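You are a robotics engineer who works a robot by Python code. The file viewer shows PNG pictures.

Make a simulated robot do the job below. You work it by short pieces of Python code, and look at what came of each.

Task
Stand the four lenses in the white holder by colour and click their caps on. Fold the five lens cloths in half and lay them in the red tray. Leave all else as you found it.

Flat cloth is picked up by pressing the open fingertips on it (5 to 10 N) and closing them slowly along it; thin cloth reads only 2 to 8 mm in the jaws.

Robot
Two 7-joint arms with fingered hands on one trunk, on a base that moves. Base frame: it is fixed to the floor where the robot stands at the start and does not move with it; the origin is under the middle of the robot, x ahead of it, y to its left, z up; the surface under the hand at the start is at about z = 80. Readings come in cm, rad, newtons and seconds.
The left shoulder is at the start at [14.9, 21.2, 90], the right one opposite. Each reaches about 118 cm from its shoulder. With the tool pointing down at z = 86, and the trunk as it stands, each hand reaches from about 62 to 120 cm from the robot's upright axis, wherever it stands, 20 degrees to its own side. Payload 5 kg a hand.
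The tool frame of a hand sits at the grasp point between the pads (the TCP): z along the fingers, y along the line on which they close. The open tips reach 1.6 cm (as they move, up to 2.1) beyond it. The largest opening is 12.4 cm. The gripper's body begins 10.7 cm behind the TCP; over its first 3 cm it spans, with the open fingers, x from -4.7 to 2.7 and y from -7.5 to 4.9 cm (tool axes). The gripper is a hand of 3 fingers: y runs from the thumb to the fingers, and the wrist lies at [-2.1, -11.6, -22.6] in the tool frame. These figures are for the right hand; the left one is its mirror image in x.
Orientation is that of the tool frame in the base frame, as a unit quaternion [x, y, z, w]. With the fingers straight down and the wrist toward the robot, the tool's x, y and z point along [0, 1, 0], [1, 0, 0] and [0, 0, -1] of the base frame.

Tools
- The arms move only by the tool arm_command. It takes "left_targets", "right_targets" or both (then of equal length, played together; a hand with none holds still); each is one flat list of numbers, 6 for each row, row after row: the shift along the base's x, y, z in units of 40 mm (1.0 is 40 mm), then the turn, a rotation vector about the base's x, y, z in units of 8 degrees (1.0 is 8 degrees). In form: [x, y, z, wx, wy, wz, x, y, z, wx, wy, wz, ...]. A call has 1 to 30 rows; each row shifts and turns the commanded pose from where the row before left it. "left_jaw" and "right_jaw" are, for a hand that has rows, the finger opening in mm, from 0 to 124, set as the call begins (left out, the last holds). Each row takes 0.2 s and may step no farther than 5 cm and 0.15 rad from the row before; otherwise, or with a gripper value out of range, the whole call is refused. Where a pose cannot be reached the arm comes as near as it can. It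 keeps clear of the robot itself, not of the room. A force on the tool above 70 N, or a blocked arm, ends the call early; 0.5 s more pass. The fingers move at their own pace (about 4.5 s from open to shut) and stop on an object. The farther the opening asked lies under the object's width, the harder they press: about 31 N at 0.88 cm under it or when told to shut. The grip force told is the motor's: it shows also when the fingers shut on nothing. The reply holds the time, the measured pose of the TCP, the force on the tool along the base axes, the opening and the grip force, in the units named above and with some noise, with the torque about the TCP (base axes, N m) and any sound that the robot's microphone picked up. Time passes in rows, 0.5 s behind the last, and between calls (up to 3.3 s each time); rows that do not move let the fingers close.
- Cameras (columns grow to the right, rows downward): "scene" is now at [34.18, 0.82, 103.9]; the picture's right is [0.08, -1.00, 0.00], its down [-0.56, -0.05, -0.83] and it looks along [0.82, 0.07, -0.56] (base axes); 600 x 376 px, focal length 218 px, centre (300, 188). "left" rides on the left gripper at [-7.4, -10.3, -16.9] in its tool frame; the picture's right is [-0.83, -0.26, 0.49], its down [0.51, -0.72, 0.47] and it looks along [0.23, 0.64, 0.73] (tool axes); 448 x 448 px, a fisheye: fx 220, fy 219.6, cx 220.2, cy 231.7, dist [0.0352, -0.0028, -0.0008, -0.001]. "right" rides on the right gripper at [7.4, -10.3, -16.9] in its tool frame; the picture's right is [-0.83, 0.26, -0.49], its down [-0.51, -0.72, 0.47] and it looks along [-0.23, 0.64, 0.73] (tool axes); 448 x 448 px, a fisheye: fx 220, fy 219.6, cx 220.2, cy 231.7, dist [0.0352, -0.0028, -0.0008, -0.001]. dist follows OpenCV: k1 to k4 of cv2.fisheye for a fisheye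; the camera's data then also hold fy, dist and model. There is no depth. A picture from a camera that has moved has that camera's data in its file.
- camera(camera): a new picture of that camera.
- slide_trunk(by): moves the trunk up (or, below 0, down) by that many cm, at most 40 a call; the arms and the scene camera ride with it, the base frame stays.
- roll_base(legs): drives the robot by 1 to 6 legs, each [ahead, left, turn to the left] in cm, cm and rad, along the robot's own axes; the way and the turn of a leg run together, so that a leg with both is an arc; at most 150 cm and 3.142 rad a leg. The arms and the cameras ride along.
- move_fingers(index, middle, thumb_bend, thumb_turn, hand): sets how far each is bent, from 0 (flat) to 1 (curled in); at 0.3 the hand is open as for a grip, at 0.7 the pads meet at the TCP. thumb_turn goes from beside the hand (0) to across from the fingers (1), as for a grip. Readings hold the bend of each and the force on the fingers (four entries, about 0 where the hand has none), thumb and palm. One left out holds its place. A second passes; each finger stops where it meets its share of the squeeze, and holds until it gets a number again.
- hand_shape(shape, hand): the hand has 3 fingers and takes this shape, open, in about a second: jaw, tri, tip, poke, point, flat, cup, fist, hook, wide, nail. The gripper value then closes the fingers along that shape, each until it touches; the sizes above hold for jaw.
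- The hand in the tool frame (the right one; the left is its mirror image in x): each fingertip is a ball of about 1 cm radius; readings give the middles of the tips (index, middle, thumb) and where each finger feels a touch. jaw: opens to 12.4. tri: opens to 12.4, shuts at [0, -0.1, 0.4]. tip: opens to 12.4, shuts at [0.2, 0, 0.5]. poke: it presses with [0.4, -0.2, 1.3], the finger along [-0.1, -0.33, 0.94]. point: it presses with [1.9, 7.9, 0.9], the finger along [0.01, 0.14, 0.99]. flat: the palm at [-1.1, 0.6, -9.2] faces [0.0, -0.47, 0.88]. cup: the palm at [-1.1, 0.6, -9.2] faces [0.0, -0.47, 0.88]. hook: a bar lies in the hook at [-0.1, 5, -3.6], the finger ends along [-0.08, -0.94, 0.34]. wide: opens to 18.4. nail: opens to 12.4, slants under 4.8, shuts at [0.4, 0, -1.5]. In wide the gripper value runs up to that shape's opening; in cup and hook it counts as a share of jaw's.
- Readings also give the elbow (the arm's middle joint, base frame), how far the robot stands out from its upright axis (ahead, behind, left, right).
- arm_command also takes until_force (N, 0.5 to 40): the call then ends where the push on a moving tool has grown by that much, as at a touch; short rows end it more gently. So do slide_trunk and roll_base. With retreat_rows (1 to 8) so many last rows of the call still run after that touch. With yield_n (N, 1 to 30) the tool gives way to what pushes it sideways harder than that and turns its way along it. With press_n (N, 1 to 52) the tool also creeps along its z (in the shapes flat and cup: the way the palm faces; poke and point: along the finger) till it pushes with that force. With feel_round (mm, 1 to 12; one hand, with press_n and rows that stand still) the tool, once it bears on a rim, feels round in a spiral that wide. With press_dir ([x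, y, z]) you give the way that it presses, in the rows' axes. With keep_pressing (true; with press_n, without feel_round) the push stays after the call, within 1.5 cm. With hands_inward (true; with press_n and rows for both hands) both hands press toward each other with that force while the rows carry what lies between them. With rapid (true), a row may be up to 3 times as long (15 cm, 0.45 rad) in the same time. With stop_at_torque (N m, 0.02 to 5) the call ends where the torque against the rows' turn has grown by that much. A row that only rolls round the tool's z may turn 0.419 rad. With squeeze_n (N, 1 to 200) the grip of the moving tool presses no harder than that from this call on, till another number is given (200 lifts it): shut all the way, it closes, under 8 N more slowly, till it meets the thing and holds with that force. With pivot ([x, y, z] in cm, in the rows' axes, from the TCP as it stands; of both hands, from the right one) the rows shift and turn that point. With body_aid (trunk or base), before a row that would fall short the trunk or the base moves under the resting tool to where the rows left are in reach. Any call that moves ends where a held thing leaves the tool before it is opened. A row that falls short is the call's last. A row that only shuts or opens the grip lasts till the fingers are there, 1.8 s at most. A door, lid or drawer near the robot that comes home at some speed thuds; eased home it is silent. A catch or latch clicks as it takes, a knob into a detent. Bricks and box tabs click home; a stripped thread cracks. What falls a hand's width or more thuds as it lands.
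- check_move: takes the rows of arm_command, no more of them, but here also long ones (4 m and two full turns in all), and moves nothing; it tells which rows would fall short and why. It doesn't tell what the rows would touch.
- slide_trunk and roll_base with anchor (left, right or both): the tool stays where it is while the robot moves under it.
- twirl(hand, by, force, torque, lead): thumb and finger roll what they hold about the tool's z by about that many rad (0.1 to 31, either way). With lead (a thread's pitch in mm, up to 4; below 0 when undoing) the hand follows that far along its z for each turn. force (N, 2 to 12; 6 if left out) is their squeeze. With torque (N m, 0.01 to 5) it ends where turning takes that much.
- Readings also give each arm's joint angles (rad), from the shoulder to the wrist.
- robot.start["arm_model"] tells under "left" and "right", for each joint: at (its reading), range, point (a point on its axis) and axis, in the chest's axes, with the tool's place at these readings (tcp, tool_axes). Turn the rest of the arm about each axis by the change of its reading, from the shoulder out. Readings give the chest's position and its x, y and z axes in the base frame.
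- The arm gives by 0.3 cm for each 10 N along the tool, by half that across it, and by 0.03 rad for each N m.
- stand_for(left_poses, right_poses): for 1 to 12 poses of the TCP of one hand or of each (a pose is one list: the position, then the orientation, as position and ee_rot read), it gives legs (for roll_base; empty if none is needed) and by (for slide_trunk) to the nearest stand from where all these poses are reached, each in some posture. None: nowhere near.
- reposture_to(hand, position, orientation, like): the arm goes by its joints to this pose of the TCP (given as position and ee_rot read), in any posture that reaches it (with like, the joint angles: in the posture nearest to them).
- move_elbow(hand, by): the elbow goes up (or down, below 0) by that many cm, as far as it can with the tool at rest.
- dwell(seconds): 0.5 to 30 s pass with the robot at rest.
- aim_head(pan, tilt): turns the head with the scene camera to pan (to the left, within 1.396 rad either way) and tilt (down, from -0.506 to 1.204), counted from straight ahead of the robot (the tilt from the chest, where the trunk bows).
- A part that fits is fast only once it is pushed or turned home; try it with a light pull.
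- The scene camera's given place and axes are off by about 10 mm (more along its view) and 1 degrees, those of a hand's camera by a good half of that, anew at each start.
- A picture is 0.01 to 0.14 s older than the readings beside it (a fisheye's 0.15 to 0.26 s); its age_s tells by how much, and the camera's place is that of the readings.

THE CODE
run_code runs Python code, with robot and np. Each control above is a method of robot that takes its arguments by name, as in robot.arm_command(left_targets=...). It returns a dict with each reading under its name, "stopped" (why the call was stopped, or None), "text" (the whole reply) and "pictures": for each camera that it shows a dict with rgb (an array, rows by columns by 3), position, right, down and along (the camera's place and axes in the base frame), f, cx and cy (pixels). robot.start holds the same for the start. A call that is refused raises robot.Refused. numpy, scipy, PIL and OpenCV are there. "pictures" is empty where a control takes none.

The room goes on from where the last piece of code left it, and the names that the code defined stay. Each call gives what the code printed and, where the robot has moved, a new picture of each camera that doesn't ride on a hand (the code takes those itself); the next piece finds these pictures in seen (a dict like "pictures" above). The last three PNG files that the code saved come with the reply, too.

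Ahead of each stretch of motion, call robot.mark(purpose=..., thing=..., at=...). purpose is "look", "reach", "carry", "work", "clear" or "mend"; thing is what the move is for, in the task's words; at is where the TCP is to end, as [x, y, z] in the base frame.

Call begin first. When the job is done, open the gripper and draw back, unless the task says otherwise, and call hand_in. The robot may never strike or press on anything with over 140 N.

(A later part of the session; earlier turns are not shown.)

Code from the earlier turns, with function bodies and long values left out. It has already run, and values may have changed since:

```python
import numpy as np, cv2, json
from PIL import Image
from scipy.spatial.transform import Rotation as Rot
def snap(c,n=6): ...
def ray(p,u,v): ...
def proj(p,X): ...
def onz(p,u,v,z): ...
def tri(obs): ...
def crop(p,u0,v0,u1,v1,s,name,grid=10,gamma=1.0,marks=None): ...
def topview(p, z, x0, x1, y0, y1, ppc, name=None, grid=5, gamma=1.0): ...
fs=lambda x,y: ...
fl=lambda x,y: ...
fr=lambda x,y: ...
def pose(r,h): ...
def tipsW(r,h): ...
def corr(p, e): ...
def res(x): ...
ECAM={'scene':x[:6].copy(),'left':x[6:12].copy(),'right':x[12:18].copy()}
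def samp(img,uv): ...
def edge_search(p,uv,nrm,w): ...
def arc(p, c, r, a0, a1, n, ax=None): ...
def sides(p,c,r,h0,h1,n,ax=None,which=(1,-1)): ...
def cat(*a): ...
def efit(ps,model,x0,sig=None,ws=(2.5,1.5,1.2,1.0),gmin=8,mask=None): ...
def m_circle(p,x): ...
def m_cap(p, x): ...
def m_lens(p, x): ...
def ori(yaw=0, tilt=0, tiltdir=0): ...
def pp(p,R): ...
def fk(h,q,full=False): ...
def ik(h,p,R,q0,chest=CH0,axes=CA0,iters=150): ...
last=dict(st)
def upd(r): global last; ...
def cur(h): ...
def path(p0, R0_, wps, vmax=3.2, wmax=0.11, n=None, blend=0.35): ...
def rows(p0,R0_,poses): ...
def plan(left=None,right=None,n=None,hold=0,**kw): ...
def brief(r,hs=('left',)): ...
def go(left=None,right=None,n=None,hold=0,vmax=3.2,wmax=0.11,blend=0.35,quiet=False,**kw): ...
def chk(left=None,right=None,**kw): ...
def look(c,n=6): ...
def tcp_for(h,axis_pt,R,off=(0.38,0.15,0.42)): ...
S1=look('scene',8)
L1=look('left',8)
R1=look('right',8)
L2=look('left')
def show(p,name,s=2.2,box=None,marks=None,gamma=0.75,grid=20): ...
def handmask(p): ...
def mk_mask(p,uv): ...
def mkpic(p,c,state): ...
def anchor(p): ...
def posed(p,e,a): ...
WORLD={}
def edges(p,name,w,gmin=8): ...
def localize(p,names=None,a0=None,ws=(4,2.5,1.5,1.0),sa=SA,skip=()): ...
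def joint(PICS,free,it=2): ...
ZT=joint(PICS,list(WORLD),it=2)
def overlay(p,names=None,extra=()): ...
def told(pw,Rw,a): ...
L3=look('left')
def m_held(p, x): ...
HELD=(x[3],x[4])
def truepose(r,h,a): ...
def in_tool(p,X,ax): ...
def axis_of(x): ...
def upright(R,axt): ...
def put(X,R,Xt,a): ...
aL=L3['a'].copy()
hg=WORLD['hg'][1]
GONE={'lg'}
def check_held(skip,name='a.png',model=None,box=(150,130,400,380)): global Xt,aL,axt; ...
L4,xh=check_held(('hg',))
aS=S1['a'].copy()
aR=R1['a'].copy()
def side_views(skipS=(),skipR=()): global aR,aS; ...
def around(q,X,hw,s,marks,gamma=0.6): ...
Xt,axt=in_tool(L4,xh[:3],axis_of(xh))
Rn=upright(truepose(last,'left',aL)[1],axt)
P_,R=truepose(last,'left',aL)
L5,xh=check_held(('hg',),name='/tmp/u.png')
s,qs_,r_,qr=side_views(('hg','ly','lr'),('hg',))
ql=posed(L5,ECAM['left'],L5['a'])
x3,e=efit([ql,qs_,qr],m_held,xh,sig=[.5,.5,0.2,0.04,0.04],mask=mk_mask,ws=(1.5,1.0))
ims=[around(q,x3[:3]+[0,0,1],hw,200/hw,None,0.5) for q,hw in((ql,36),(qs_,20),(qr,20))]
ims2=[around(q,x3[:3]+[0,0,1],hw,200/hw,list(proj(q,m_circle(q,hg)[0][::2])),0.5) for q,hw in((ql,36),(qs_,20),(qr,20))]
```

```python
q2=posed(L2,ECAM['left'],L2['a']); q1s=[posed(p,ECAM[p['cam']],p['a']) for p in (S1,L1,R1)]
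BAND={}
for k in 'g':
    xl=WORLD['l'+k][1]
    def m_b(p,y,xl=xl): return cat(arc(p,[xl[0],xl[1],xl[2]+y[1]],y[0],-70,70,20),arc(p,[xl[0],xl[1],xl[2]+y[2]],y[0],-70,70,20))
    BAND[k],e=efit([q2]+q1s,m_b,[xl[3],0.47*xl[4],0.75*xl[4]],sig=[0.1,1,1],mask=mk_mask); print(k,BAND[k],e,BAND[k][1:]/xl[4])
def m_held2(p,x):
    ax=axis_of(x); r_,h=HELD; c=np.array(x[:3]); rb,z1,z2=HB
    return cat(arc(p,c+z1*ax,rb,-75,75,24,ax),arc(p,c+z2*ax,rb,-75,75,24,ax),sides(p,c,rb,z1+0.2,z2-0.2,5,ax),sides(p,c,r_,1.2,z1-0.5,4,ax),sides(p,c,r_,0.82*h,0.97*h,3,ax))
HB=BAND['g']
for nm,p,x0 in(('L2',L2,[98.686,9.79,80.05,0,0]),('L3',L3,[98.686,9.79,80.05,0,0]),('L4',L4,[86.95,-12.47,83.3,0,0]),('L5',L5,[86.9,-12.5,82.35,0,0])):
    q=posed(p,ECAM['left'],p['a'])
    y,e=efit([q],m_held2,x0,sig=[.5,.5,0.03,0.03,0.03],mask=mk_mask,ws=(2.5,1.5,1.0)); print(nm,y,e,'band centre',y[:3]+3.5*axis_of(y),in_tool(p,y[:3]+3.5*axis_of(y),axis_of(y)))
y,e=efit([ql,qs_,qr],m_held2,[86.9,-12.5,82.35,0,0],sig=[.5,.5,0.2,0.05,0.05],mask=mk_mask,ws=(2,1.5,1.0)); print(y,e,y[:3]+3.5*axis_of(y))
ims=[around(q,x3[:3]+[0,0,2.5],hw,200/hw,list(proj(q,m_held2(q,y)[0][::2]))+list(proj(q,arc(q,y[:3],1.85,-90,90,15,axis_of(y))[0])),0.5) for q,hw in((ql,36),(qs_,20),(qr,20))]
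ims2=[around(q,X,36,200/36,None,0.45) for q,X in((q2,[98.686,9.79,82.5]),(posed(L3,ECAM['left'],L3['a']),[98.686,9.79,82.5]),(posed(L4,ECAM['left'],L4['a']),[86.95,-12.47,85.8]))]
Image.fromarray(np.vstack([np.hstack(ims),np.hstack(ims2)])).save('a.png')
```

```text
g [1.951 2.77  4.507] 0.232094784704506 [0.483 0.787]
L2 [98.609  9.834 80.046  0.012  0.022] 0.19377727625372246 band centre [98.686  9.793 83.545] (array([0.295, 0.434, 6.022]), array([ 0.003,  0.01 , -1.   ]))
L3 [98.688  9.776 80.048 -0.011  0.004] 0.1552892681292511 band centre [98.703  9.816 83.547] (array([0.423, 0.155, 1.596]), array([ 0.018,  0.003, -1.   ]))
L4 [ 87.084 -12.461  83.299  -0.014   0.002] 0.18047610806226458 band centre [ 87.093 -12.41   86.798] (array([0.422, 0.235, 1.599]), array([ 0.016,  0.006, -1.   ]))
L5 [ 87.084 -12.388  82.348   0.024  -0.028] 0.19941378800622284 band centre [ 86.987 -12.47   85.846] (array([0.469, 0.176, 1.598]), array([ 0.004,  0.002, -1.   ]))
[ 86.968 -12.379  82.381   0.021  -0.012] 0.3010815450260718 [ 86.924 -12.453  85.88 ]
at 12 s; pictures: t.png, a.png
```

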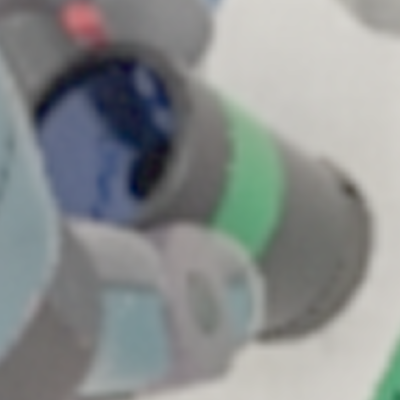

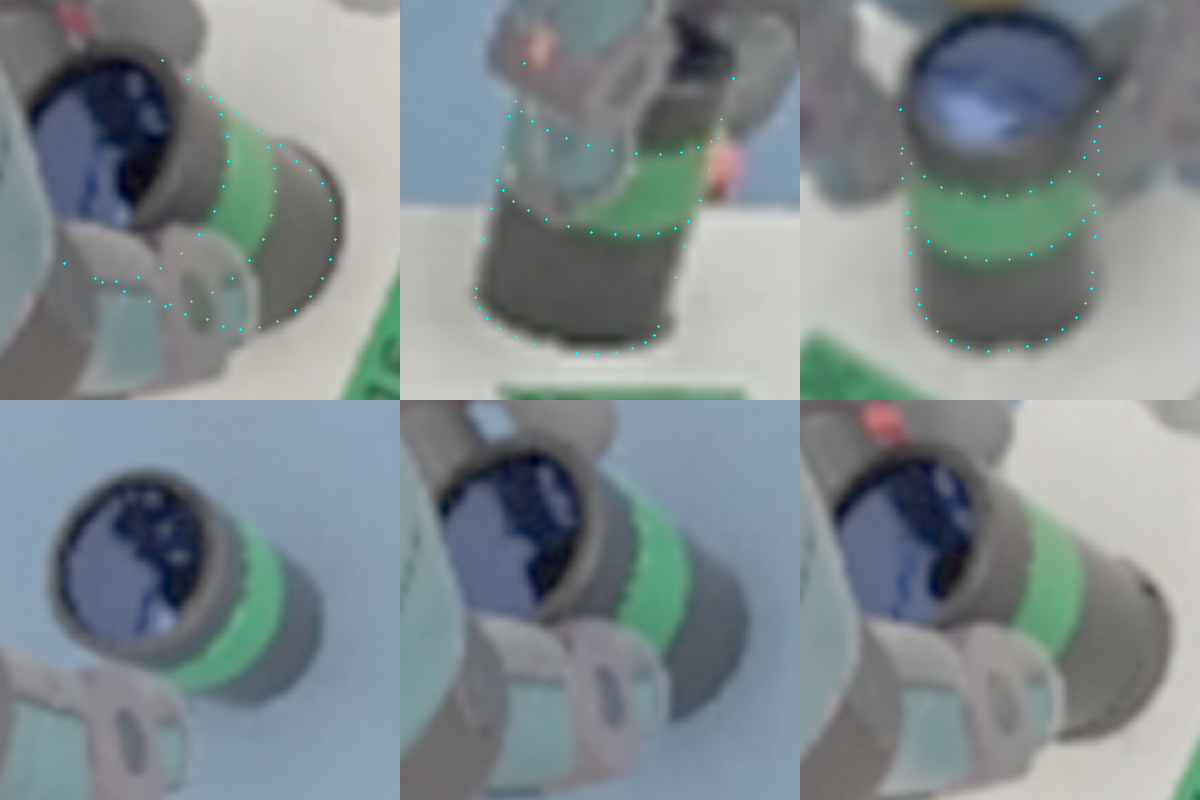

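```python
xh=np.array([87.06,-12.385,82.36,0.022,-0.022])
Xt,axt=in_tool(L5,xh[:3],axis_of(xh))
Rn=upright(truepose(last,'left',aL)[1],axt)
r=go(left=[put([hg[0],hg[1],82.5],Rn,Xt,aL),put([hg[0],hg[1],80.0],Rn,Xt,aL)],n=8,until_force=4,blend=0.1)
P_,R=truepose(last,'left',aL); print('bottom',P_+R.apply(Xt))
```

```text
t 14.0 stopped: stopped in row 8 (left hand): the force on the tool changed by as much as was asked; the commanded pose now lies on the row's line, as far along as the tool got
  left [86.56, -13.14, 85.81] F [0.6, 0.4, 0.3] T [-0.08, 0.0, -0.02] w 3.28 g 14.2 [7.9, 7.3, 0.0, 0.0, 12.5, 0.1] tips [[-0.97, 2.41, 0.39], [1.6, 2.54, 0.49], [-0.05, -2.63, 0.32]] q [2.456, 0.426, -1.279, 1.892, 1.288, -1.395, 0.784] el [72.49, 37.78, 95.2]
  >> left joints allow a turn about the tool's z of: [3.316, -2.443]
  >> stopped in row 8 (left hand): the force on the tool changed by as much as was asked; the commanded pose now lies on the row's line, as far along as the tool got
bottom [ 87.001 -12.432  80.725]
at 14 s; pictures: scene
```

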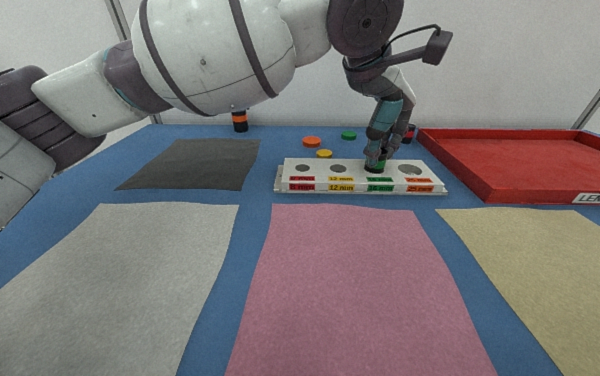

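```python
q4=posed(L4,ECAM['left'],L4['a'])
print('tray foot',onz(q4,192.5,177,ZT),onz(q4,346,185,ZT))
x=WORLD['lr'][1]; Rr_=ori(0)
pw=tcp_for('left',[x[0],x[1],x[2]+x[4]-1.05],Rr_)
p0,R0_=cur('left')
def go2(segs,hand='left',quiet=False,**kw):
    # segs: list of ('hold',n) or (waypoints,dict) played in one call
    p,R=cur(hand); o=[]
    for s in segs:
        if s[0]=='hold': o+=[0.0]*6*s[1]
        else:
            ps=path(p,R,s[0],**(s[1] if len(s)>1 else {})); o+=rows(p,R,ps); p,R=ps[-1]
    if kw.pop('check',False):
        print(len(o)//6,robot.check_move(**{hand+'_targets':o})['text']); return
    r=upd(robot.arm_command(**{hand+'_targets':o},**kw))
    if not quiet or r['stopped']: brief(r,[hand])
    return r
segs=[('hold',2),([(p0+[0,0,4.8],R0_),told(pw+[-1,0.6,6.3],Rr_,aL),told(pw+[0,0,3.6],Rr_,aL)],dict(vmax=3.0)),('hold',1)]
go2(segs,check=True)
```

```text
tray foot [111.14  -29.879  80.049] [ 80.234 -31.653  80.049]
16 every row is in reach
left fingertips at the last pose, as now bent (base frame): [[110.0, -27.7, 87.6], [110.1, -25.2, 87.5], [105.0, -26.8, 87.7]]
at 14 s; pictures: scene
```

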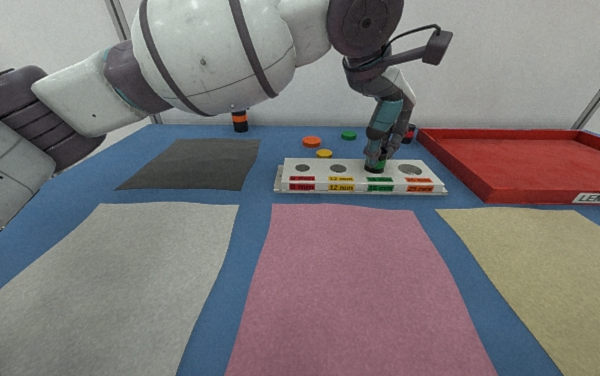

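```python
FL=lambda v:[round(float(t),2) for t in v]
robot.mark(purpose='clear',thing='green lens',at=FL(p0+[0,0,3.8]))
r=go2([('hold',2),([(p0+[0,0,3.8],R0_)],dict(vmax=2.5))],left_jaw=49,quiet=True)
L6=look('left')
robot.mark(purpose='reach',thing='red lens',at=FL(pw))
r=go2([([told(pw+[-1.5,1,5.8],Rr_,aL),told(pw+[0,0,3.4],Rr_,aL)],dict(vmax=3.0)),('hold',1)])
L7=look('left'); q=localize(L7,a0=aL,skip=GONE); print(L7['a'],L7['rms'],L7['names'])
print(efit([q],m_lens,WORLD['lr'][1],sig=[1,1,.01,.01,.01],mask=mk_mask),WORLD['lr'][1])
_=show(L7,'a.png',2.5,marks=overlay(L7,[n for n in WORLD if n not in GONE]))
q6=localize(L6,a0=aL,skip=GONE|{'hg'}); print(L6['a'],L6['rms'])
y,e=efit([q6],m_held2,[86.9,-12.5,80.7,0,0],sig=[.5,.5,0.1,0.01,0.01],mask=mk_mask); print(y,e)
_=show(L6,'b.png',6,(180,220,320,360),marks=proj(q6,m_held2(q6,y)[0]))
```

```text
t 19.2 stopped: None
  left [107.52, -26.82, 87.89] F [0.2, 0.0, -0.1] T [0.0, 0.03, -0.01] w 4.94 g 0.0 [0.0, 0.0, 0.1, 0.1, 0.0, 0.0] tips [[-0.86, 3.37, 0.59], [1.54, 3.38, 0.55], [-0.01, -3.49, 0.33]] q [2.604, -0.101, -1.477, 0.984, 1.162, -1.45, 1.089] el [73.61, 12.79, 101.5]
  >> left joints allow a turn about the tool's z of: [1.571, -0.698]
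[-0.391  0.812 -0.121  0.004 -0.002 -0.001] 0.15135436970072877 ['lr', 'cr', 'ly', 'cy', 'cg', 'lo', 'co']
(array([107.725, -25.949,  80.048,   1.392,   4.939]), np.float64(0.1568494636095419)) [107.742 -25.952  80.047   1.382   4.938]
[-0.088  0.425 -0.304  0.005  0.     0.002] 0.08133378134167168
[ 86.942 -12.457  80.669  -0.001   0.002] 0.20487231545267195
at 19 s; pictures: scene, a.png, b.png
```

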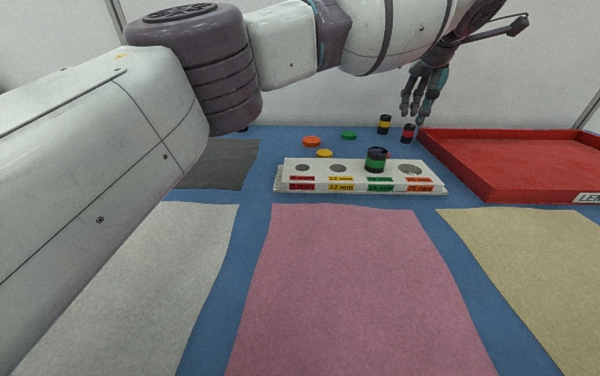

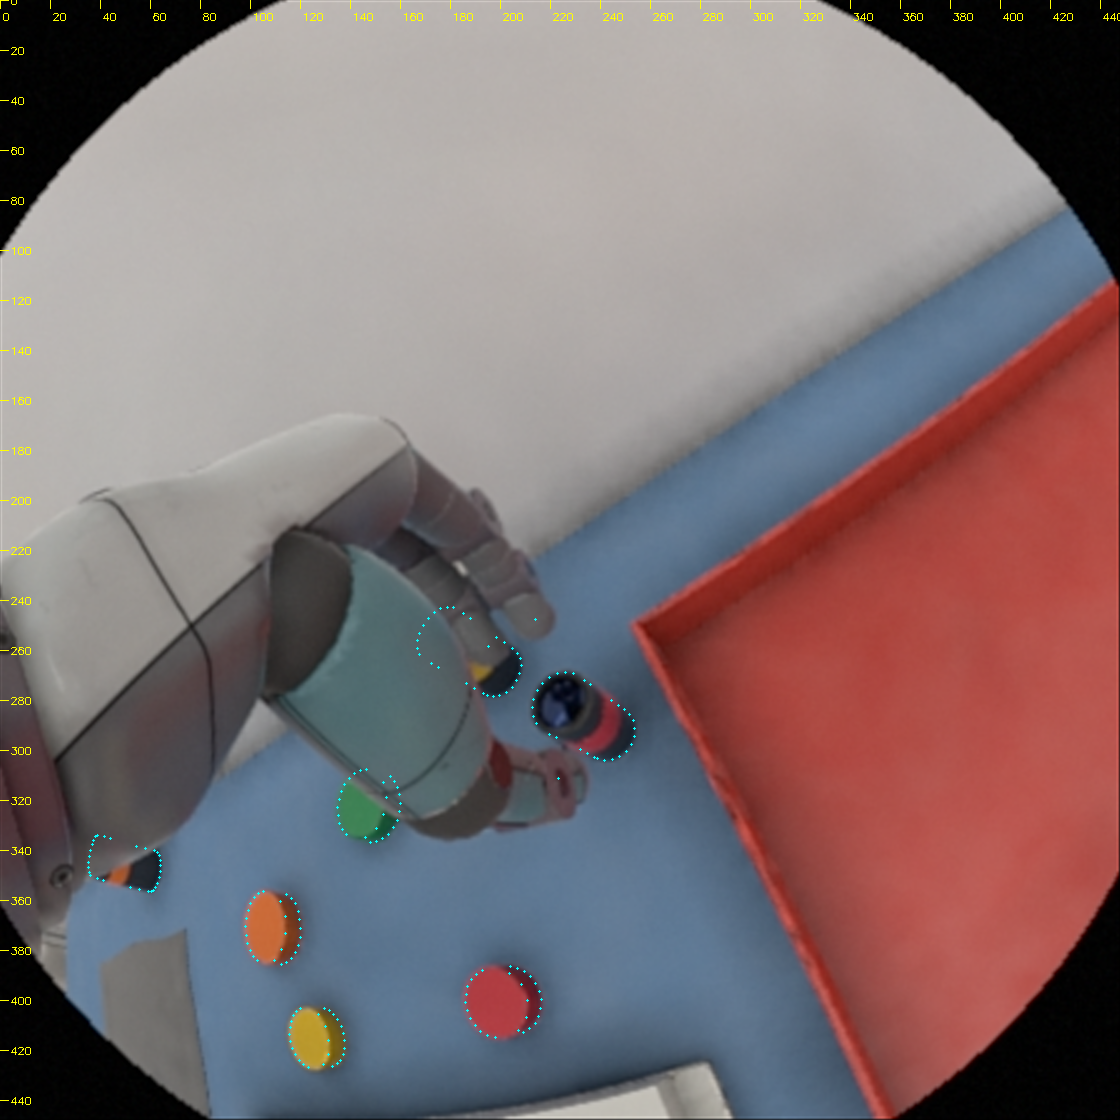

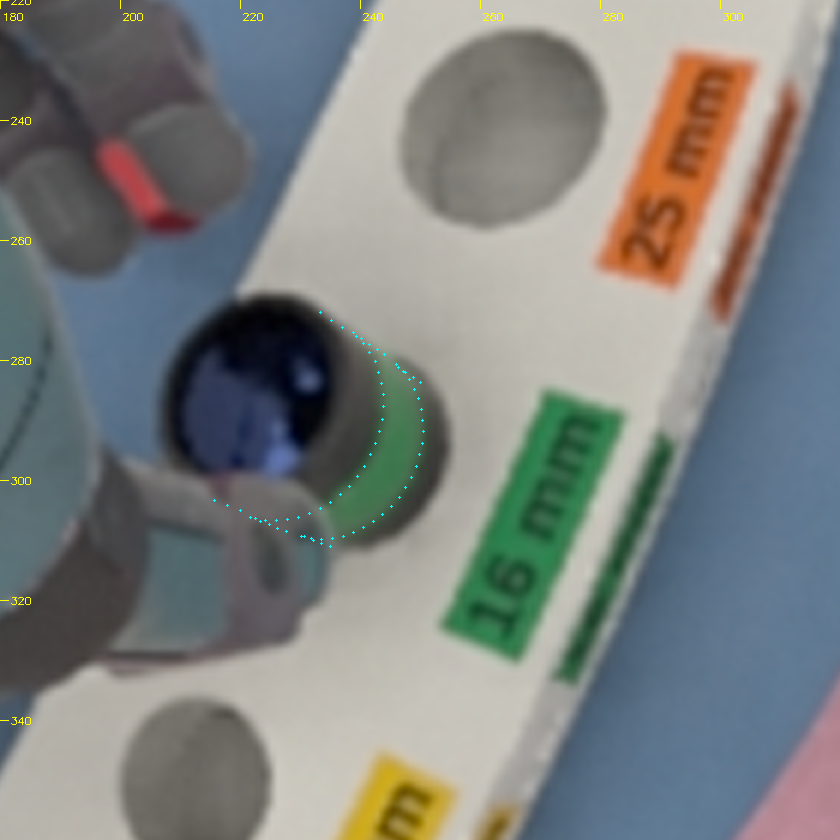

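```python
xg=np.array([86.94,-12.46,80.68,WORLD['lg'][1][3],WORLD['lg'][1][4]])
def m_lens_in(p,x): # lens standing in the holder: top outline and upper sides
    return cat(arc(p,[x[0],x[1],x[2]+x[4]],x[3],95,265,30),sides(p,x[:3],x[3],0.82*x[4],0.97*x[4],4))
WORLD['Lg']=[m_lens_in,xg]; GONE|={'hg'}
L7=look('left'); q=localize(L7,a0=L7['a'],skip=GONE); print(L7['a'],L7['rms'],L7['names'],L7['raw']['position'])
aL=L7['a'].copy()
def fit_band(k,qs):
    xl=WORLD['l'+k][1]
    def m_b(p,y): return cat(arc(p,[xl[0],xl[1],xl[2]+y[1]],y[0],-70,70,20),arc(p,[xl[0],xl[1],xl[2]+y[2]],y[0],-70,70,20))
    BAND[k],e=efit(qs,m_b,[xl[3]+0.04,0.483*xl[4],0.787*xl[4]],sig=[0.05,0.3,0.3],mask=mk_mask,ws=(1.5,1.0,1.0)); print('band',k,BAND[k],round(e,2))
fit_band('r',[q,q2]+q1s)
def grip_lens(k,R,down=1.05):
    global aL,Xt,axt,HELD,HB
    x=WORLD['l'+k][1]
    pw=tcp_for('left',[x[0],x[1],x[2]+x[4]-down],R)
    go(left=[told(pw,R,aL)],vmax=1.8,quiet=True)
    r=upd(robot.arm_command(left_targets=[0.]*6*5,left_jaw=max(13,20*x[3]-20),squeeze_n=14)); brief(r)
    GONE.add('l'+k)
    p=look('left'); q=localize(p,a0=aL,skip=GONE); aL=p['a'].copy(); print('a',aL,p['rms'],p['names'])
    HELD=(x[3],x[4]); HB=BAND[k]
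    y,e=efit([q],m_held,[x[0],x[1],x[2],0,0],sig=[1,1,0.03,0.02,0.02],mask=mk_mask); print('outline',y,round(e,2),x[:3])
    y2,e=efit([q],m_held2,[x[0],x[1],x[2],0,0],sig=[1,1,0.03,0.02,0.02],mask=mk_mask); print('band',y2,round(e,2))
    mb=lambda p,x:cat(m_held(p,x),m_held2(p,x))
    y3,e=efit([q],mb,[x[0],x[1],x[2],0,0],sig=[1,1,0.03,0.02,0.02],mask=mk_mask); print('both',y3,round(e,2))
    Xt,axt=in_tool(p,y3[:3],axis_of(y3)); print('in tool',Xt,axt)
    show(p,'a.png',6,(150,210,300,340),marks=list(proj(q,mb(q,y3)[0][::2])),gamma=0.6)
    return p
L8=grip_lens('r',Rr_)
```

```text
Traceback (most recent call last):
  File "code21", line 6, in <module>
    L7=look('left'); q=localize(L7,a0=L7['a'],skip=GONE); print(L7['a'],L7['rms'],L7['names'],L7['raw']['position'])
                                      ~~^^^^^
KeyError: 'a'
at 19 s; pictures: none, as the robot has not moved
```

```python
q=localize(L7,a0=[-0.39,0.81,-0.12,0.004,-0.002,-0.001],skip=GONE); print(L7['a'],L7['rms'],L7['names'],L7['raw']['position'])
aL=L7['a'].copy()
def fit_band(k,qs):
    xl=WORLD['l'+k][1]
    def m_b(p,y): return cat(arc(p,[xl[0],xl[1],xl[2]+y[1]],y[0],-70,70,20),arc(p,[xl[0],xl[1],xl[2]+y[2]],y[0],-70,70,20))
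    BAND[k],e=efit(qs,m_b,[xl[3]+0.04,0.483*xl[4],0.787*xl[4]],sig=[0.05,0.3,0.3],mask=mk_mask,ws=(1.5,1.0,1.0)); print('band',k,BAND[k],round(e,2))
fit_band('r',[q,q2]+q1s)
def grip_lens(k,R,down=1.05):
    global aL,Xt,axt,HELD,HB
    x=WORLD['l'+k][1]
    pw=tcp_for('left',[x[0],x[1],x[2]+x[4]-down],R)
    go(left=[told(pw,R,aL)],vmax=1.8,quiet=True)
    r=upd(robot.arm_command(left_targets=[0.]*6*5,left_jaw=max(13,20*x[3]-20),squeeze_n=14)); brief(r)
    GONE.add('l'+k)
    p=look('left'); q=localize(p,a0=aL,skip=GONE); aL=p['a'].copy(); print('a',aL,p['rms'],p['names'])
    HELD=(x[3],x[4]); HB=BAND[k]
    y,e=efit([q],m_held,[x[0],x[1],x[2],0,0],sig=[1,1,0.03,0.02,0.02],mask=mk_mask); print('outline',y,round(e,2),x[:3])
    y2,e=efit([q],m_held2,[x[0],x[1],x[2],0,0],sig=[1,1,0.03,0.02,0.02],mask=mk_mask); print('band',y2,round(e,2))
    mb=lambda p,x:cat(m_held(p,x),m_held2(p,x))
    y3,e=efit([q],mb,[x[0],x[1],x[2],0,0],sig=[1,1,0.03,0.02,0.02],mask=mk_mask); print('both',y3,round(e,2))
    Xt,axt=in_tool(p,y3[:3],axis_of(y3)); print('in tool',Xt,axt)
    show(p,'a.png',6,(150,210,300,340),marks=list(proj(q,mb(q,y3)[0][::2])),gamma=0.6)
    return p
L8=grip_lens('r',Rr_)
```

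```text
[-0.394  0.81  -0.113  0.003 -0.002 -0.001] 0.14492413024739206 ['lr', 'cr', 'ly', 'cy', 'cg', 'lo', 'co'] [ 97.02 -34.01 104.86]
band r [1.456 1.954 3.735] 0.19
t 22.4 stopped: None
  left [108.01, -27.15, 84.41] F [-0.2, 0.0, -0.2] T [-0.03, 0.02, -0.01] w 2.18 g 10.3 [4.1, 4.1, 0.0, 0.0, 8.0, 0.0] tips [[-0.93, 1.97, 0.52], [1.48, 2.0, 0.54], [-0.05, -2.23, 0.35]] q [2.562, -0.108, -1.487, 0.983, 1.133, -1.433, 1.11] el [74.0, 12.5, 99.51]
  >> left joints allow a turn about the tool's z of: [1.571, -0.698]
a [-0.499  0.843 -0.179  0.008 -0.007 -0.006] 0.18555770687020356 ['cr', 'cy', 'cg', 'co']
outline [107.418 -25.972  80.047   0.026   0.014] 0.08 [107.742 -25.952  80.047]
band [107.562 -25.99   80.047  -0.009  -0.02 ] 0.08
both [107.416 -25.991  80.049  -0.007   0.017] 0.09
in tool [ 0.311 -0.108  4.182] [ 0.008  0.02  -1.   ]
at 22 s; pictures: scene, a.png
```

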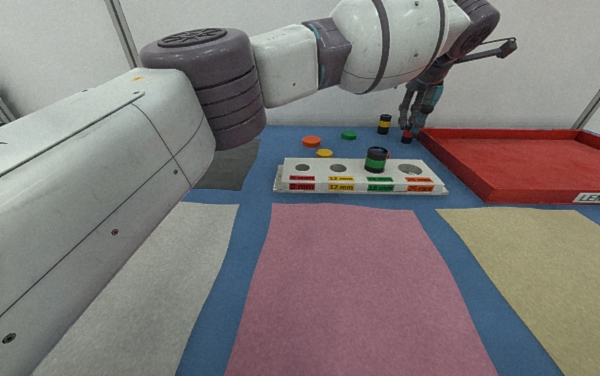

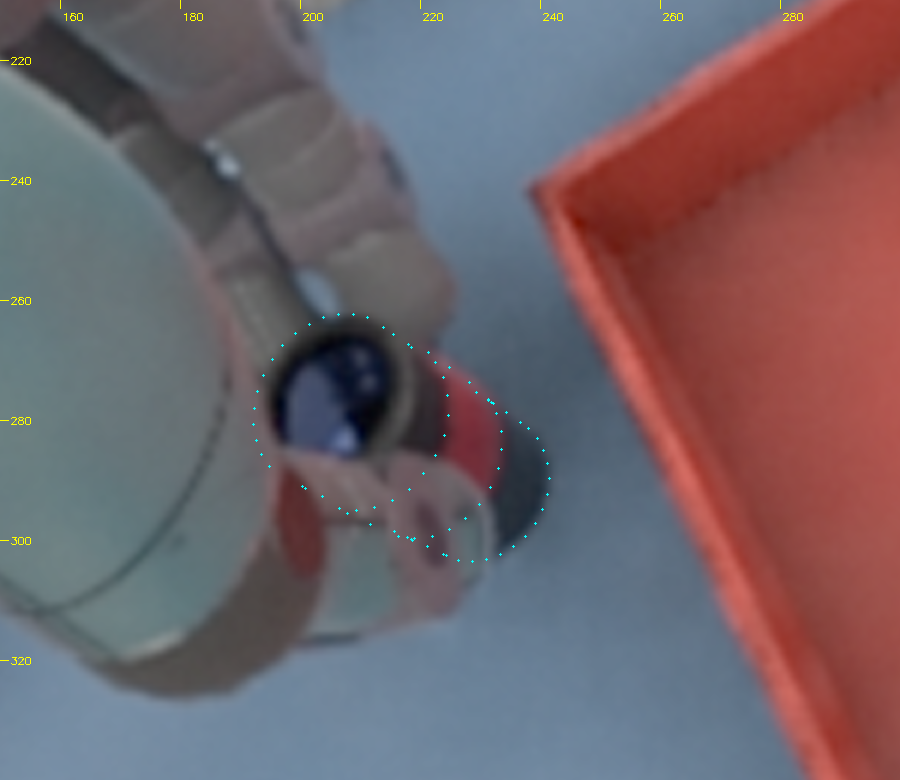

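```python
Xt=np.array([0.33,-0.04,4.2]); axt=np.array([0.004,0.008,-1.0])
def carry_lens(k,R,via,a_goal,z=83.3):
    global aL
    h=WORLD['h'+k][1]; Rn=upright(R,axt)
    P_,Rt=truepose(last,'left',aL); X=P_+Rt.apply(Xt)
    robot.mark(purpose='carry',thing=NM[k]+' lens',at=FL(put([h[0],h[1],80.7],Rn,Xt,a_goal)[0]))
    wps=[put(v,Rt if i==0 else Rn,Xt,aL if i==0 else a_goal) for i,v in enumerate(via)]+[put([h[0],h[1],z],Rn,Xt,a_goal)]
    r=go(left=wps,hold=1,vmax=2.8); aL=np.array(a_goal)
NM=dict(r='red',y='yellow',g='green',o='orange')
def check3(k,skipS=('ly','lr'),skipR=(),skipL=()):
    global aL
    p=look('left'); q=localize(p,a0=aL,skip=GONE|{'h'+k}|set(skipL)); aL=p['a'].copy(); print('a',aL,round(p['rms'],2),p['names'])
    s,qs_,r_,qr=side_views(('h'+k,)+tuple(skipS),('h'+k,)+tuple(skipR)); print('aS',aS,s['rms'],'aR',aR,r_['rms'])
    P_,R=truepose(last,'left',aL); X=P_+R.apply(Xt); v=R.apply(axt); x0=np.array([*X,-v[1],v[0]]); print('expected',x0,'hole',WORLD['h'+k][1])
    y1,e=efit([q],m_held2,x0,sig=[.5,.5,0.03,0.01,0.01],mask=mk_mask,ws=(2,1.5,1.0)); print('left only',y1,round(e,2))
    y3,e=efit([q,qs_,qr],m_held2,x0,sig=[.5,.5,0.15,0.02,0.02],mask=mk_mask,ws=(2,1.5,1.0)); print('three',y3,round(e,2))
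    h=WORLD['h'+k][1]
    ims=[around(qq,y3[:3]+[0,0,2],hw,200/hw,list(proj(qq,m_held2(qq,y3)[0][::3]))+list(proj(qq,arc(qq,y3[:3],HELD[0],-90,90,9,axis_of(y3))[0]))+list(proj(qq,arc(qq,h[:3],h[3],-90,90,9)[0])),0.5) for qq,hw in((q,36),(qs_,20),(qr,20))]
    ims2=[around(qq,y3[:3]+[0,0,2],hw,200/hw,None,0.5) for qq,hw in((q,36),(qs_,20),(qr,20))]
    Image.fromarray(np.vstack([np.hstack(ims),np.hstack(ims2)])).save('a.png')
    return p,x0,y1,y3
def around(q,X,hw,s,marks,gamma=0.6):
    u,v=np.round(proj(q,X)); import io
    b=io.BytesIO(); b.name='x.bmp'
    return crop(q,u-hw,v-hw,u+hw,v+hw,s,'/tmp/t.bmp',grid=0,gamma=gamma,marks=marks)
carry_lens('r',ori(-35),[[107.2,-25.4,84.5],[87,1,85.0]],np.array([-0.1,0.28,0.05,0.005,0.003,0.0]))
L9,x0,y1,y3=check3('r')
```

```text
t 26.3 stopped: None
  left [85.87, 1.74, 87.47] F [0.3, -0.2, -0.4] T [0.05, 0.07, -0.01] w 2.03 g 13.9 [6.9, 6.8, 0.0, 0.0, 12.7, 0.0] tips [[-0.82, 1.8, 0.48], [1.6, 1.97, 0.6], [0.01, -2.22, 0.32]] q [2.515, 0.737, -1.3, 2.037, 1.408, -1.353, 0.733] el [64.9, 50.78, 96.78]
  >> left joints allow a turn about the tool's z of: [3.316, -2.094]
a [-0.043  0.239  0.015  0.003 -0.001 -0.   ] 0.09 ['cr', 'hy', 'ly', 'cy', 'cg', 'ho', 'lo', 'Lg']
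aS [-0.016 -0.104 -0.109 -0.001 -0.001  0.   ] 0.07584041042753466 aR [-0.094  0.333 -0.273 -0.001 -0.004 -0.001] 0.04833650358627502
expected [86.044  2.25  83.287 -0.004 -0.006] hole [86.047  2.312 82.48   1.552]
left only [85.973  2.264 83.286 -0.013 -0.003] 0.11
three [86.2    2.254 82.927 -0.013  0.003] 0.28
at 26 s; pictures: scene, a.png
```

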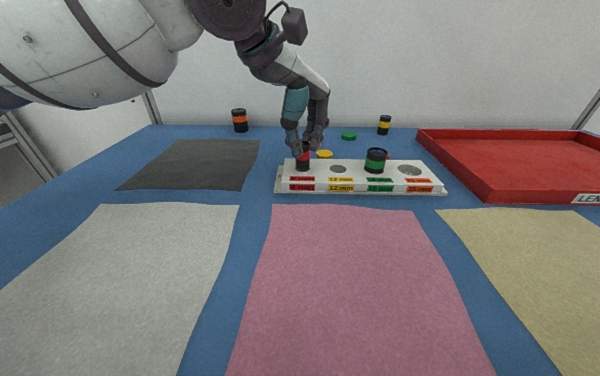

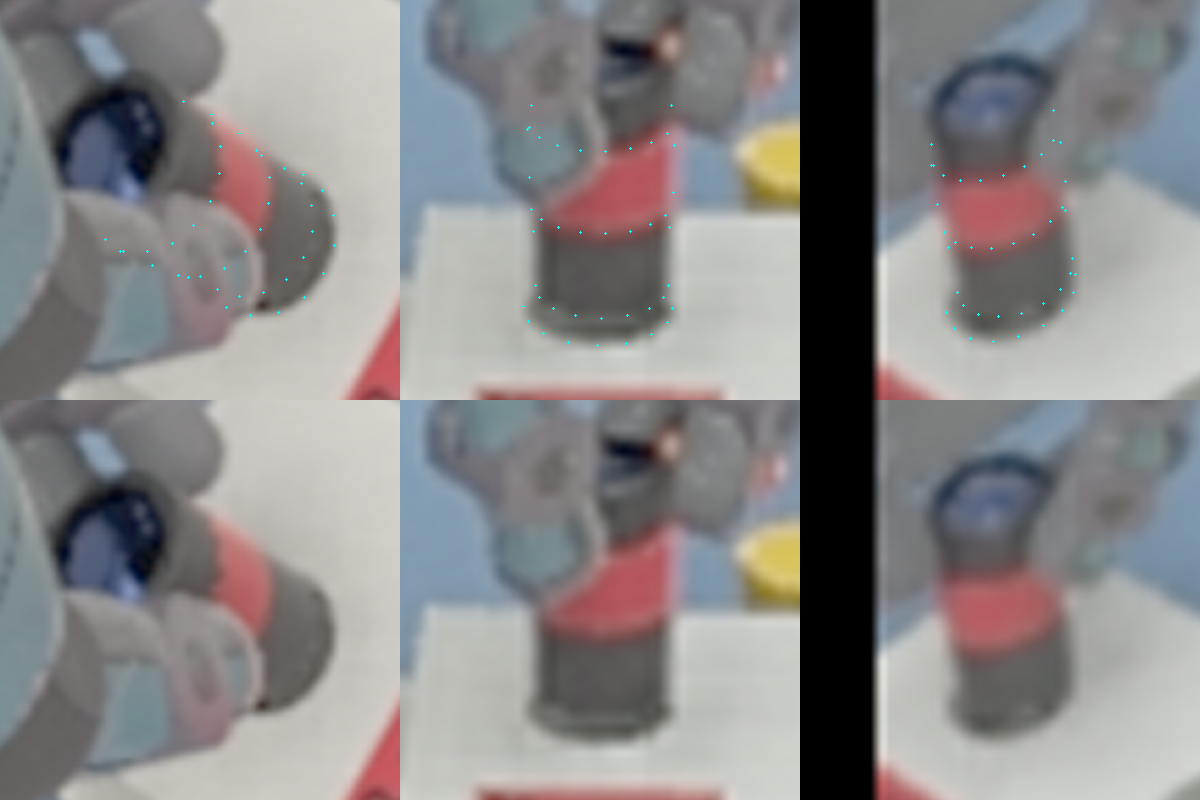

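```python
def insert(k,p,xh):
    global Xt,axt
    h=WORLD['h'+k][1]
    Xt,_=in_tool(p,xh[:3],axis_of(xh)); Rn=truepose(last,'left',aL)[1]
    r=go(left=[put([h[0],h[1],min(xh[2],82.9)-0.1],Rn,Xt,aL),put([h[0],h[1],80.2],Rn,Xt,aL)],n=8,until_force=4,blend=0.1)
    P_,R=truepose(last,'left',aL); print('bottom',P_+R.apply(Xt))
insert('r',L9,np.array([86.15,2.26,83.0,0,0]))
```

```text
t 28.4 stopped: stopped in row 8 (left hand): the force on the tool changed by as much as was asked; the commanded pose now lies on the row's line, as far along as the tool got
  left [85.79, 1.78, 85.32] F [0.4, 0.0, 0.4] T [-0.05, 0.04, -0.04] w 2.05 g 13.6 [7.1, 7.0, 0.1, 0.0, 13.0, 0.0] tips [[-0.78, 1.79, 0.4], [1.56, 1.84, 0.5], [0.01, -2.22, 0.32]] q [2.484, 0.745, -1.307, 2.059, 1.374, -1.339, 0.744] el [64.89, 51.11, 95.5]
  >> left joints allow a turn about the tool's z of: [3.491, -2.443]
  >> stopped in row 8 (left hand): the force on the tool changed by as much as was asked; the commanded pose now lies on the row's line, as far along as the tool got
bottom [86.07  2.3  80.85]
at 28 s; pictures: scene
```

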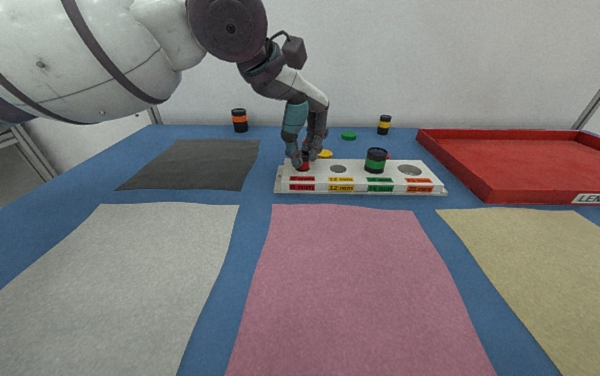

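```python
q7=posed(L7,ECAM['left'],L7['a'])
print('wall foot',[onz(q7,*u,ZT).round(1) for u in((215,221),(425,84),(110,297))],[onz(q2,*u,ZT).round(1) for u in((293,40),(200,185),(110,360),(78,435))])
def release(k,jaw,up=3.6,thing=None):
    p0,R0_=cur('left')
    robot.mark(purpose='clear',thing=thing or NM[k]+' lens',at=FL(p0+[0,0,up]))
    return go2([('hold',2),([(p0+[0,0,up],R0_)],dict(vmax=2.5))],left_jaw=jaw,quiet=True)
def seat_lens(k,p,skip=()):
    q=localize(p,a0=aL,skip=GONE|{'h'+k}|set(skip)); h=WORLD['h'+k][1]; l=WORLD['l'+k][1]
    y,e=efit([q],m_lens_in,[h[0],h[1],80.68,l[3],l[4]],sig=[.3,.3,.01,.01,.01],mask=mk_mask); print(k,'in holder',y,round(e,2),'hole',h[:2],p['a'])
    WORLD['L'+k]=[m_lens_in,y]; GONE.add('h'+k)
release('r',44)
L10=look('left',8)
x=WORLD['lo'][1]; Ro=ori(-80,12,3)
pw=tcp_for('left',[x[0],x[1],x[2]+x[4]-1.2],Ro)
robot.mark(purpose='reach',thing='orange lens',at=FL(pw))
a_g=np.array([-0.2,0.15,0.05,0.005,0.005,0])
segs=[([told(pw+[-2.5,-1.5,5.2],Ro,a_g),told(pw+[0,0,3.6],Ro,a_g)],dict(vmax=3.0)),('hold',1)]
go2(segs,check=True)
```

```text
wall foot [array([120.9, -25.6,  80. ]), array([123.5, -76.5,  80. ]), array([118.9,   0.6,  80. ])] [array([123.6, -85.1,  80. ]), array([119.1,  -5.9,  80. ]), array([116.9,  33. ,  80. ]), array([115.8,  56. ,  80. ])]
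15 every row is in reach
left fingertips at the last pose, as now bent (base frame): [[112.4, 20.3, 88.5], [114.7, 20.7, 89.0], [112.1, 26.9, 88.6]]
at 31 s; pictures: scene
```

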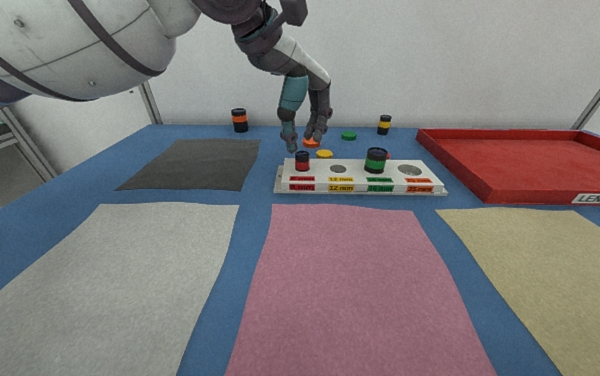

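```python
seat_lens('r',L10)
r=go2(segs,left_jaw=62)
L11=look('left',8); q=localize(L11,a0=a_g,skip=GONE); print(L11['a'],L11['rms'],L11['names'])
print(efit([q],m_lens,WORLD['lo'][1],sig=[1,1,.01,.01,.01],mask=mk_mask),WORLD['lo'][1])
_=show(L11,'a.png',2.5,marks=overlay(L11,[n for n in WORLD if n not in GONE]))
```

```text
r in holder [86.183  2.336 80.681  1.393  4.939] 0.13 hole [86.047  2.312] [-0.115  0.266 -0.149  0.004  0.001  0.   ]
t 34.1 stopped: None
  left [112.66, 23.67, 89.04] F [0.4, 0.1, 0.2] T [-0.01, 0.06, -0.03] w 6.06 g 0.1 [0.1, 0.0, 0.0, 0.0, 0.0, 0.0] tips [[-0.91, 4.09, 0.4], [1.47, 4.06, 0.54], [0.0, -4.23, 0.29]] q [2.421, 0.616, -1.136, 1.007, 1.827, -1.459, -1.033] el [68.61, 46.21, 93.79]
  >> left joints allow a turn about the tool's z of: [0.873, -3.84]
[-0.197 -0.043 -0.155 -0.002  0.007 -0.008] 0.149995677277819 ['cr', 'hy', 'ly', 'cy', 'cg', 'ho', 'lo', 'co', 'Lg', 'Lr']
(array([112.874,  23.666,  80.056,   2.138,   6.372]), np.float64(0.19701384393706)) [112.88   23.701  80.055   2.13    6.371]
at 34 s; pictures: scene, a.png
```

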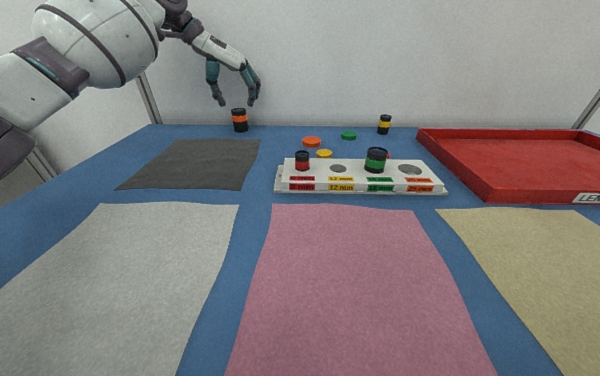

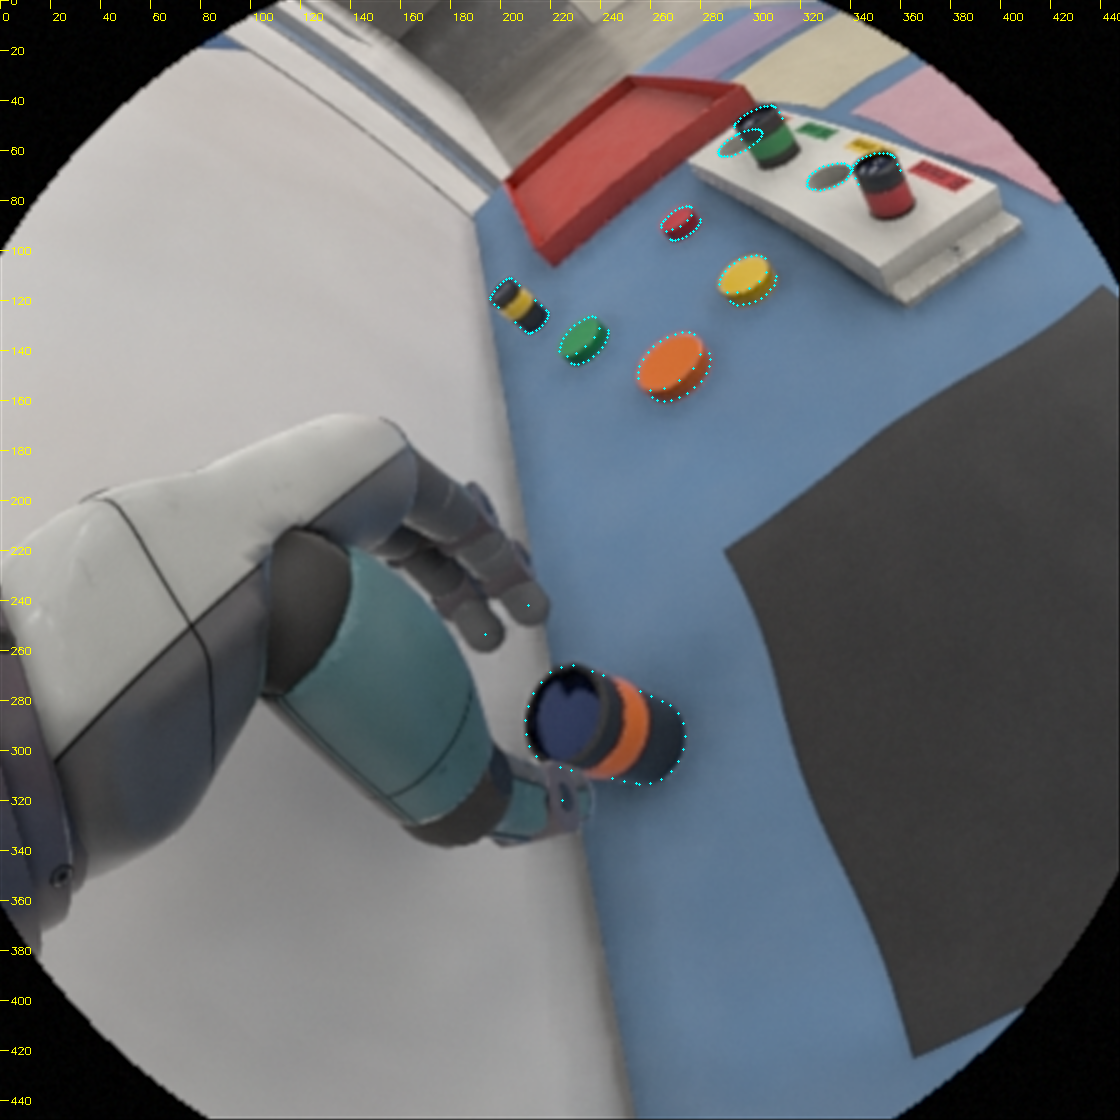

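```python
aL=L11['a'].copy()
def fit_band(k,qs):
    xl=WORLD['l'+k][1]
    def m_b(p,y): return cat(arc(p,[xl[0],xl[1],xl[2]+y[1]],y[0],-70,70,20),arc(p,[xl[0],xl[1],xl[2]+y[2]],y[0],-70,70,20))
    BAND[k],e=efit(qs,m_b,[xl[3]+0.04,xl[4]-2.97,xl[4]-1.22],sig=[0.05,0.3,0.3],mask=mk_mask,ws=(1.5,1.0,1.0)); print('band',k,BAND[k],round(e,2),xl[4]-BAND[k][1:])
fit_band('o',[q,q2]+q1s)
L12=grip_lens('o',Ro,down=1.15)
```

```text
band o [2.19  3.352 5.127] 0.22 [3.019 1.244]
t 37.4 stopped: None
  left [112.55, 23.72, 85.73] F [0.1, -0.6, 0.0] T [0.0, 0.04, -0.01] w 3.82 g 9.9 [5.0, 4.4, 0.1, 0.0, 7.9, 0.0] tips [[-0.94, 2.84, 0.5], [1.64, 3.06, 0.49], [-0.07, -2.91, 0.23]] q [2.382, 0.639, -1.154, 1.051, 1.824, -1.417, -1.035] el [68.1, 47.1, 92.3]
  >> left joints allow a turn about the tool's z of: [0.873, -4.014]
a [-0.275 -0.203 -0.181  0.001  0.002 -0.005] 0.12006633878218141 ['cr', 'hy', 'ly', 'cy', 'cg', 'ho', 'co', 'Lg', 'Lr']
outline [112.703  23.586  80.069   0.019   0.032] 0.12 [112.88   23.701  80.055]
band [112.856  23.442  80.055  -0.014  -0.02 ] 0.14
both [112.747  23.559  80.067   0.003  -0.002] 0.14
in tool [-0.688 -0.079  5.459] [ 0.207  0.025 -0.978]
at 37 s; pictures: scene, a.png
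```

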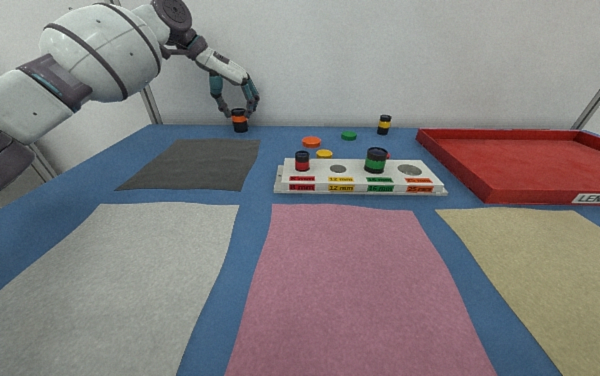

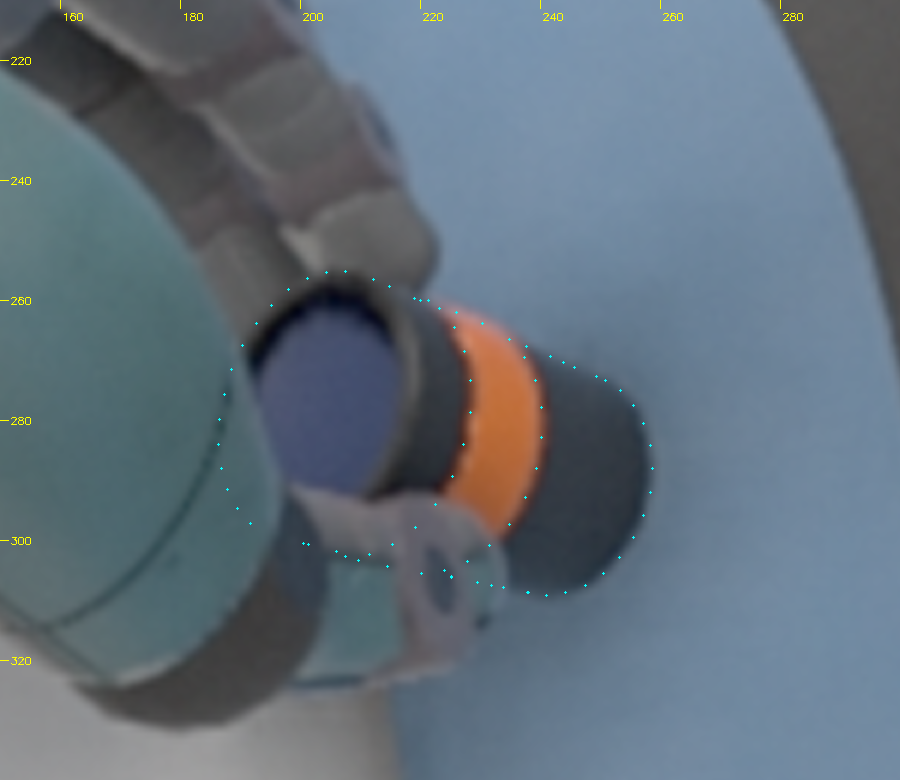

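```python
Rturn=Rot.from_euler('z',40,degrees=True)*Ro
carry_lens('o',Rturn,[[111,22,84.5],[95,-13,86.5],[87.6,-20,85.8]],np.array([-0.1,0.45,0.0,0.005,0.0,0.002]))
L13,x0,y1,y3=check3('o',skipS=('ly',),skipR=('Lg',))
```

```text
t 42.3 stopped: None
  left [87.16, -20.67, 88.78] F [0.2, -0.1, -1.9] T [-0.01, 0.03, 0.0] w 3.74 g 14.7 [7.1, 5.8, 0.0, 0.0, 11.2, 0.1] tips [[-0.79, 2.72, 0.41], [1.51, 2.99, 0.53], [-0.07, -2.91, 0.23]] q [2.611, 0.232, -1.4, 1.773, 1.227, -1.433, 0.808] el [73.53, 28.69, 102.5]
  >> left joints allow a turn about the tool's z of: [2.793, -1.745]
a [ 0.102  0.582 -0.279  0.01  -0.003  0.003] 0.13 ['hy', 'cy', 'co', 'Lg', 'Lr']
aS [ 0.062 -0.119 -0.286 -0.    -0.003 -0.   ] 0.0770007377720566 aR [-0.027  0.327 -0.223 -0.002 -0.001  0.001] 0.07286675307744706
expected [ 87.617 -19.739  83.021   0.006  -0.003] hole [ 87.327 -19.886  82.479   2.315]
left only [ 87.885 -19.759  83.02   -0.006  -0.058] 0.25
three [ 87.833 -19.775  82.9    -0.012  -0.026] 0.28
at 42 s; pictures: scene, a.png
```

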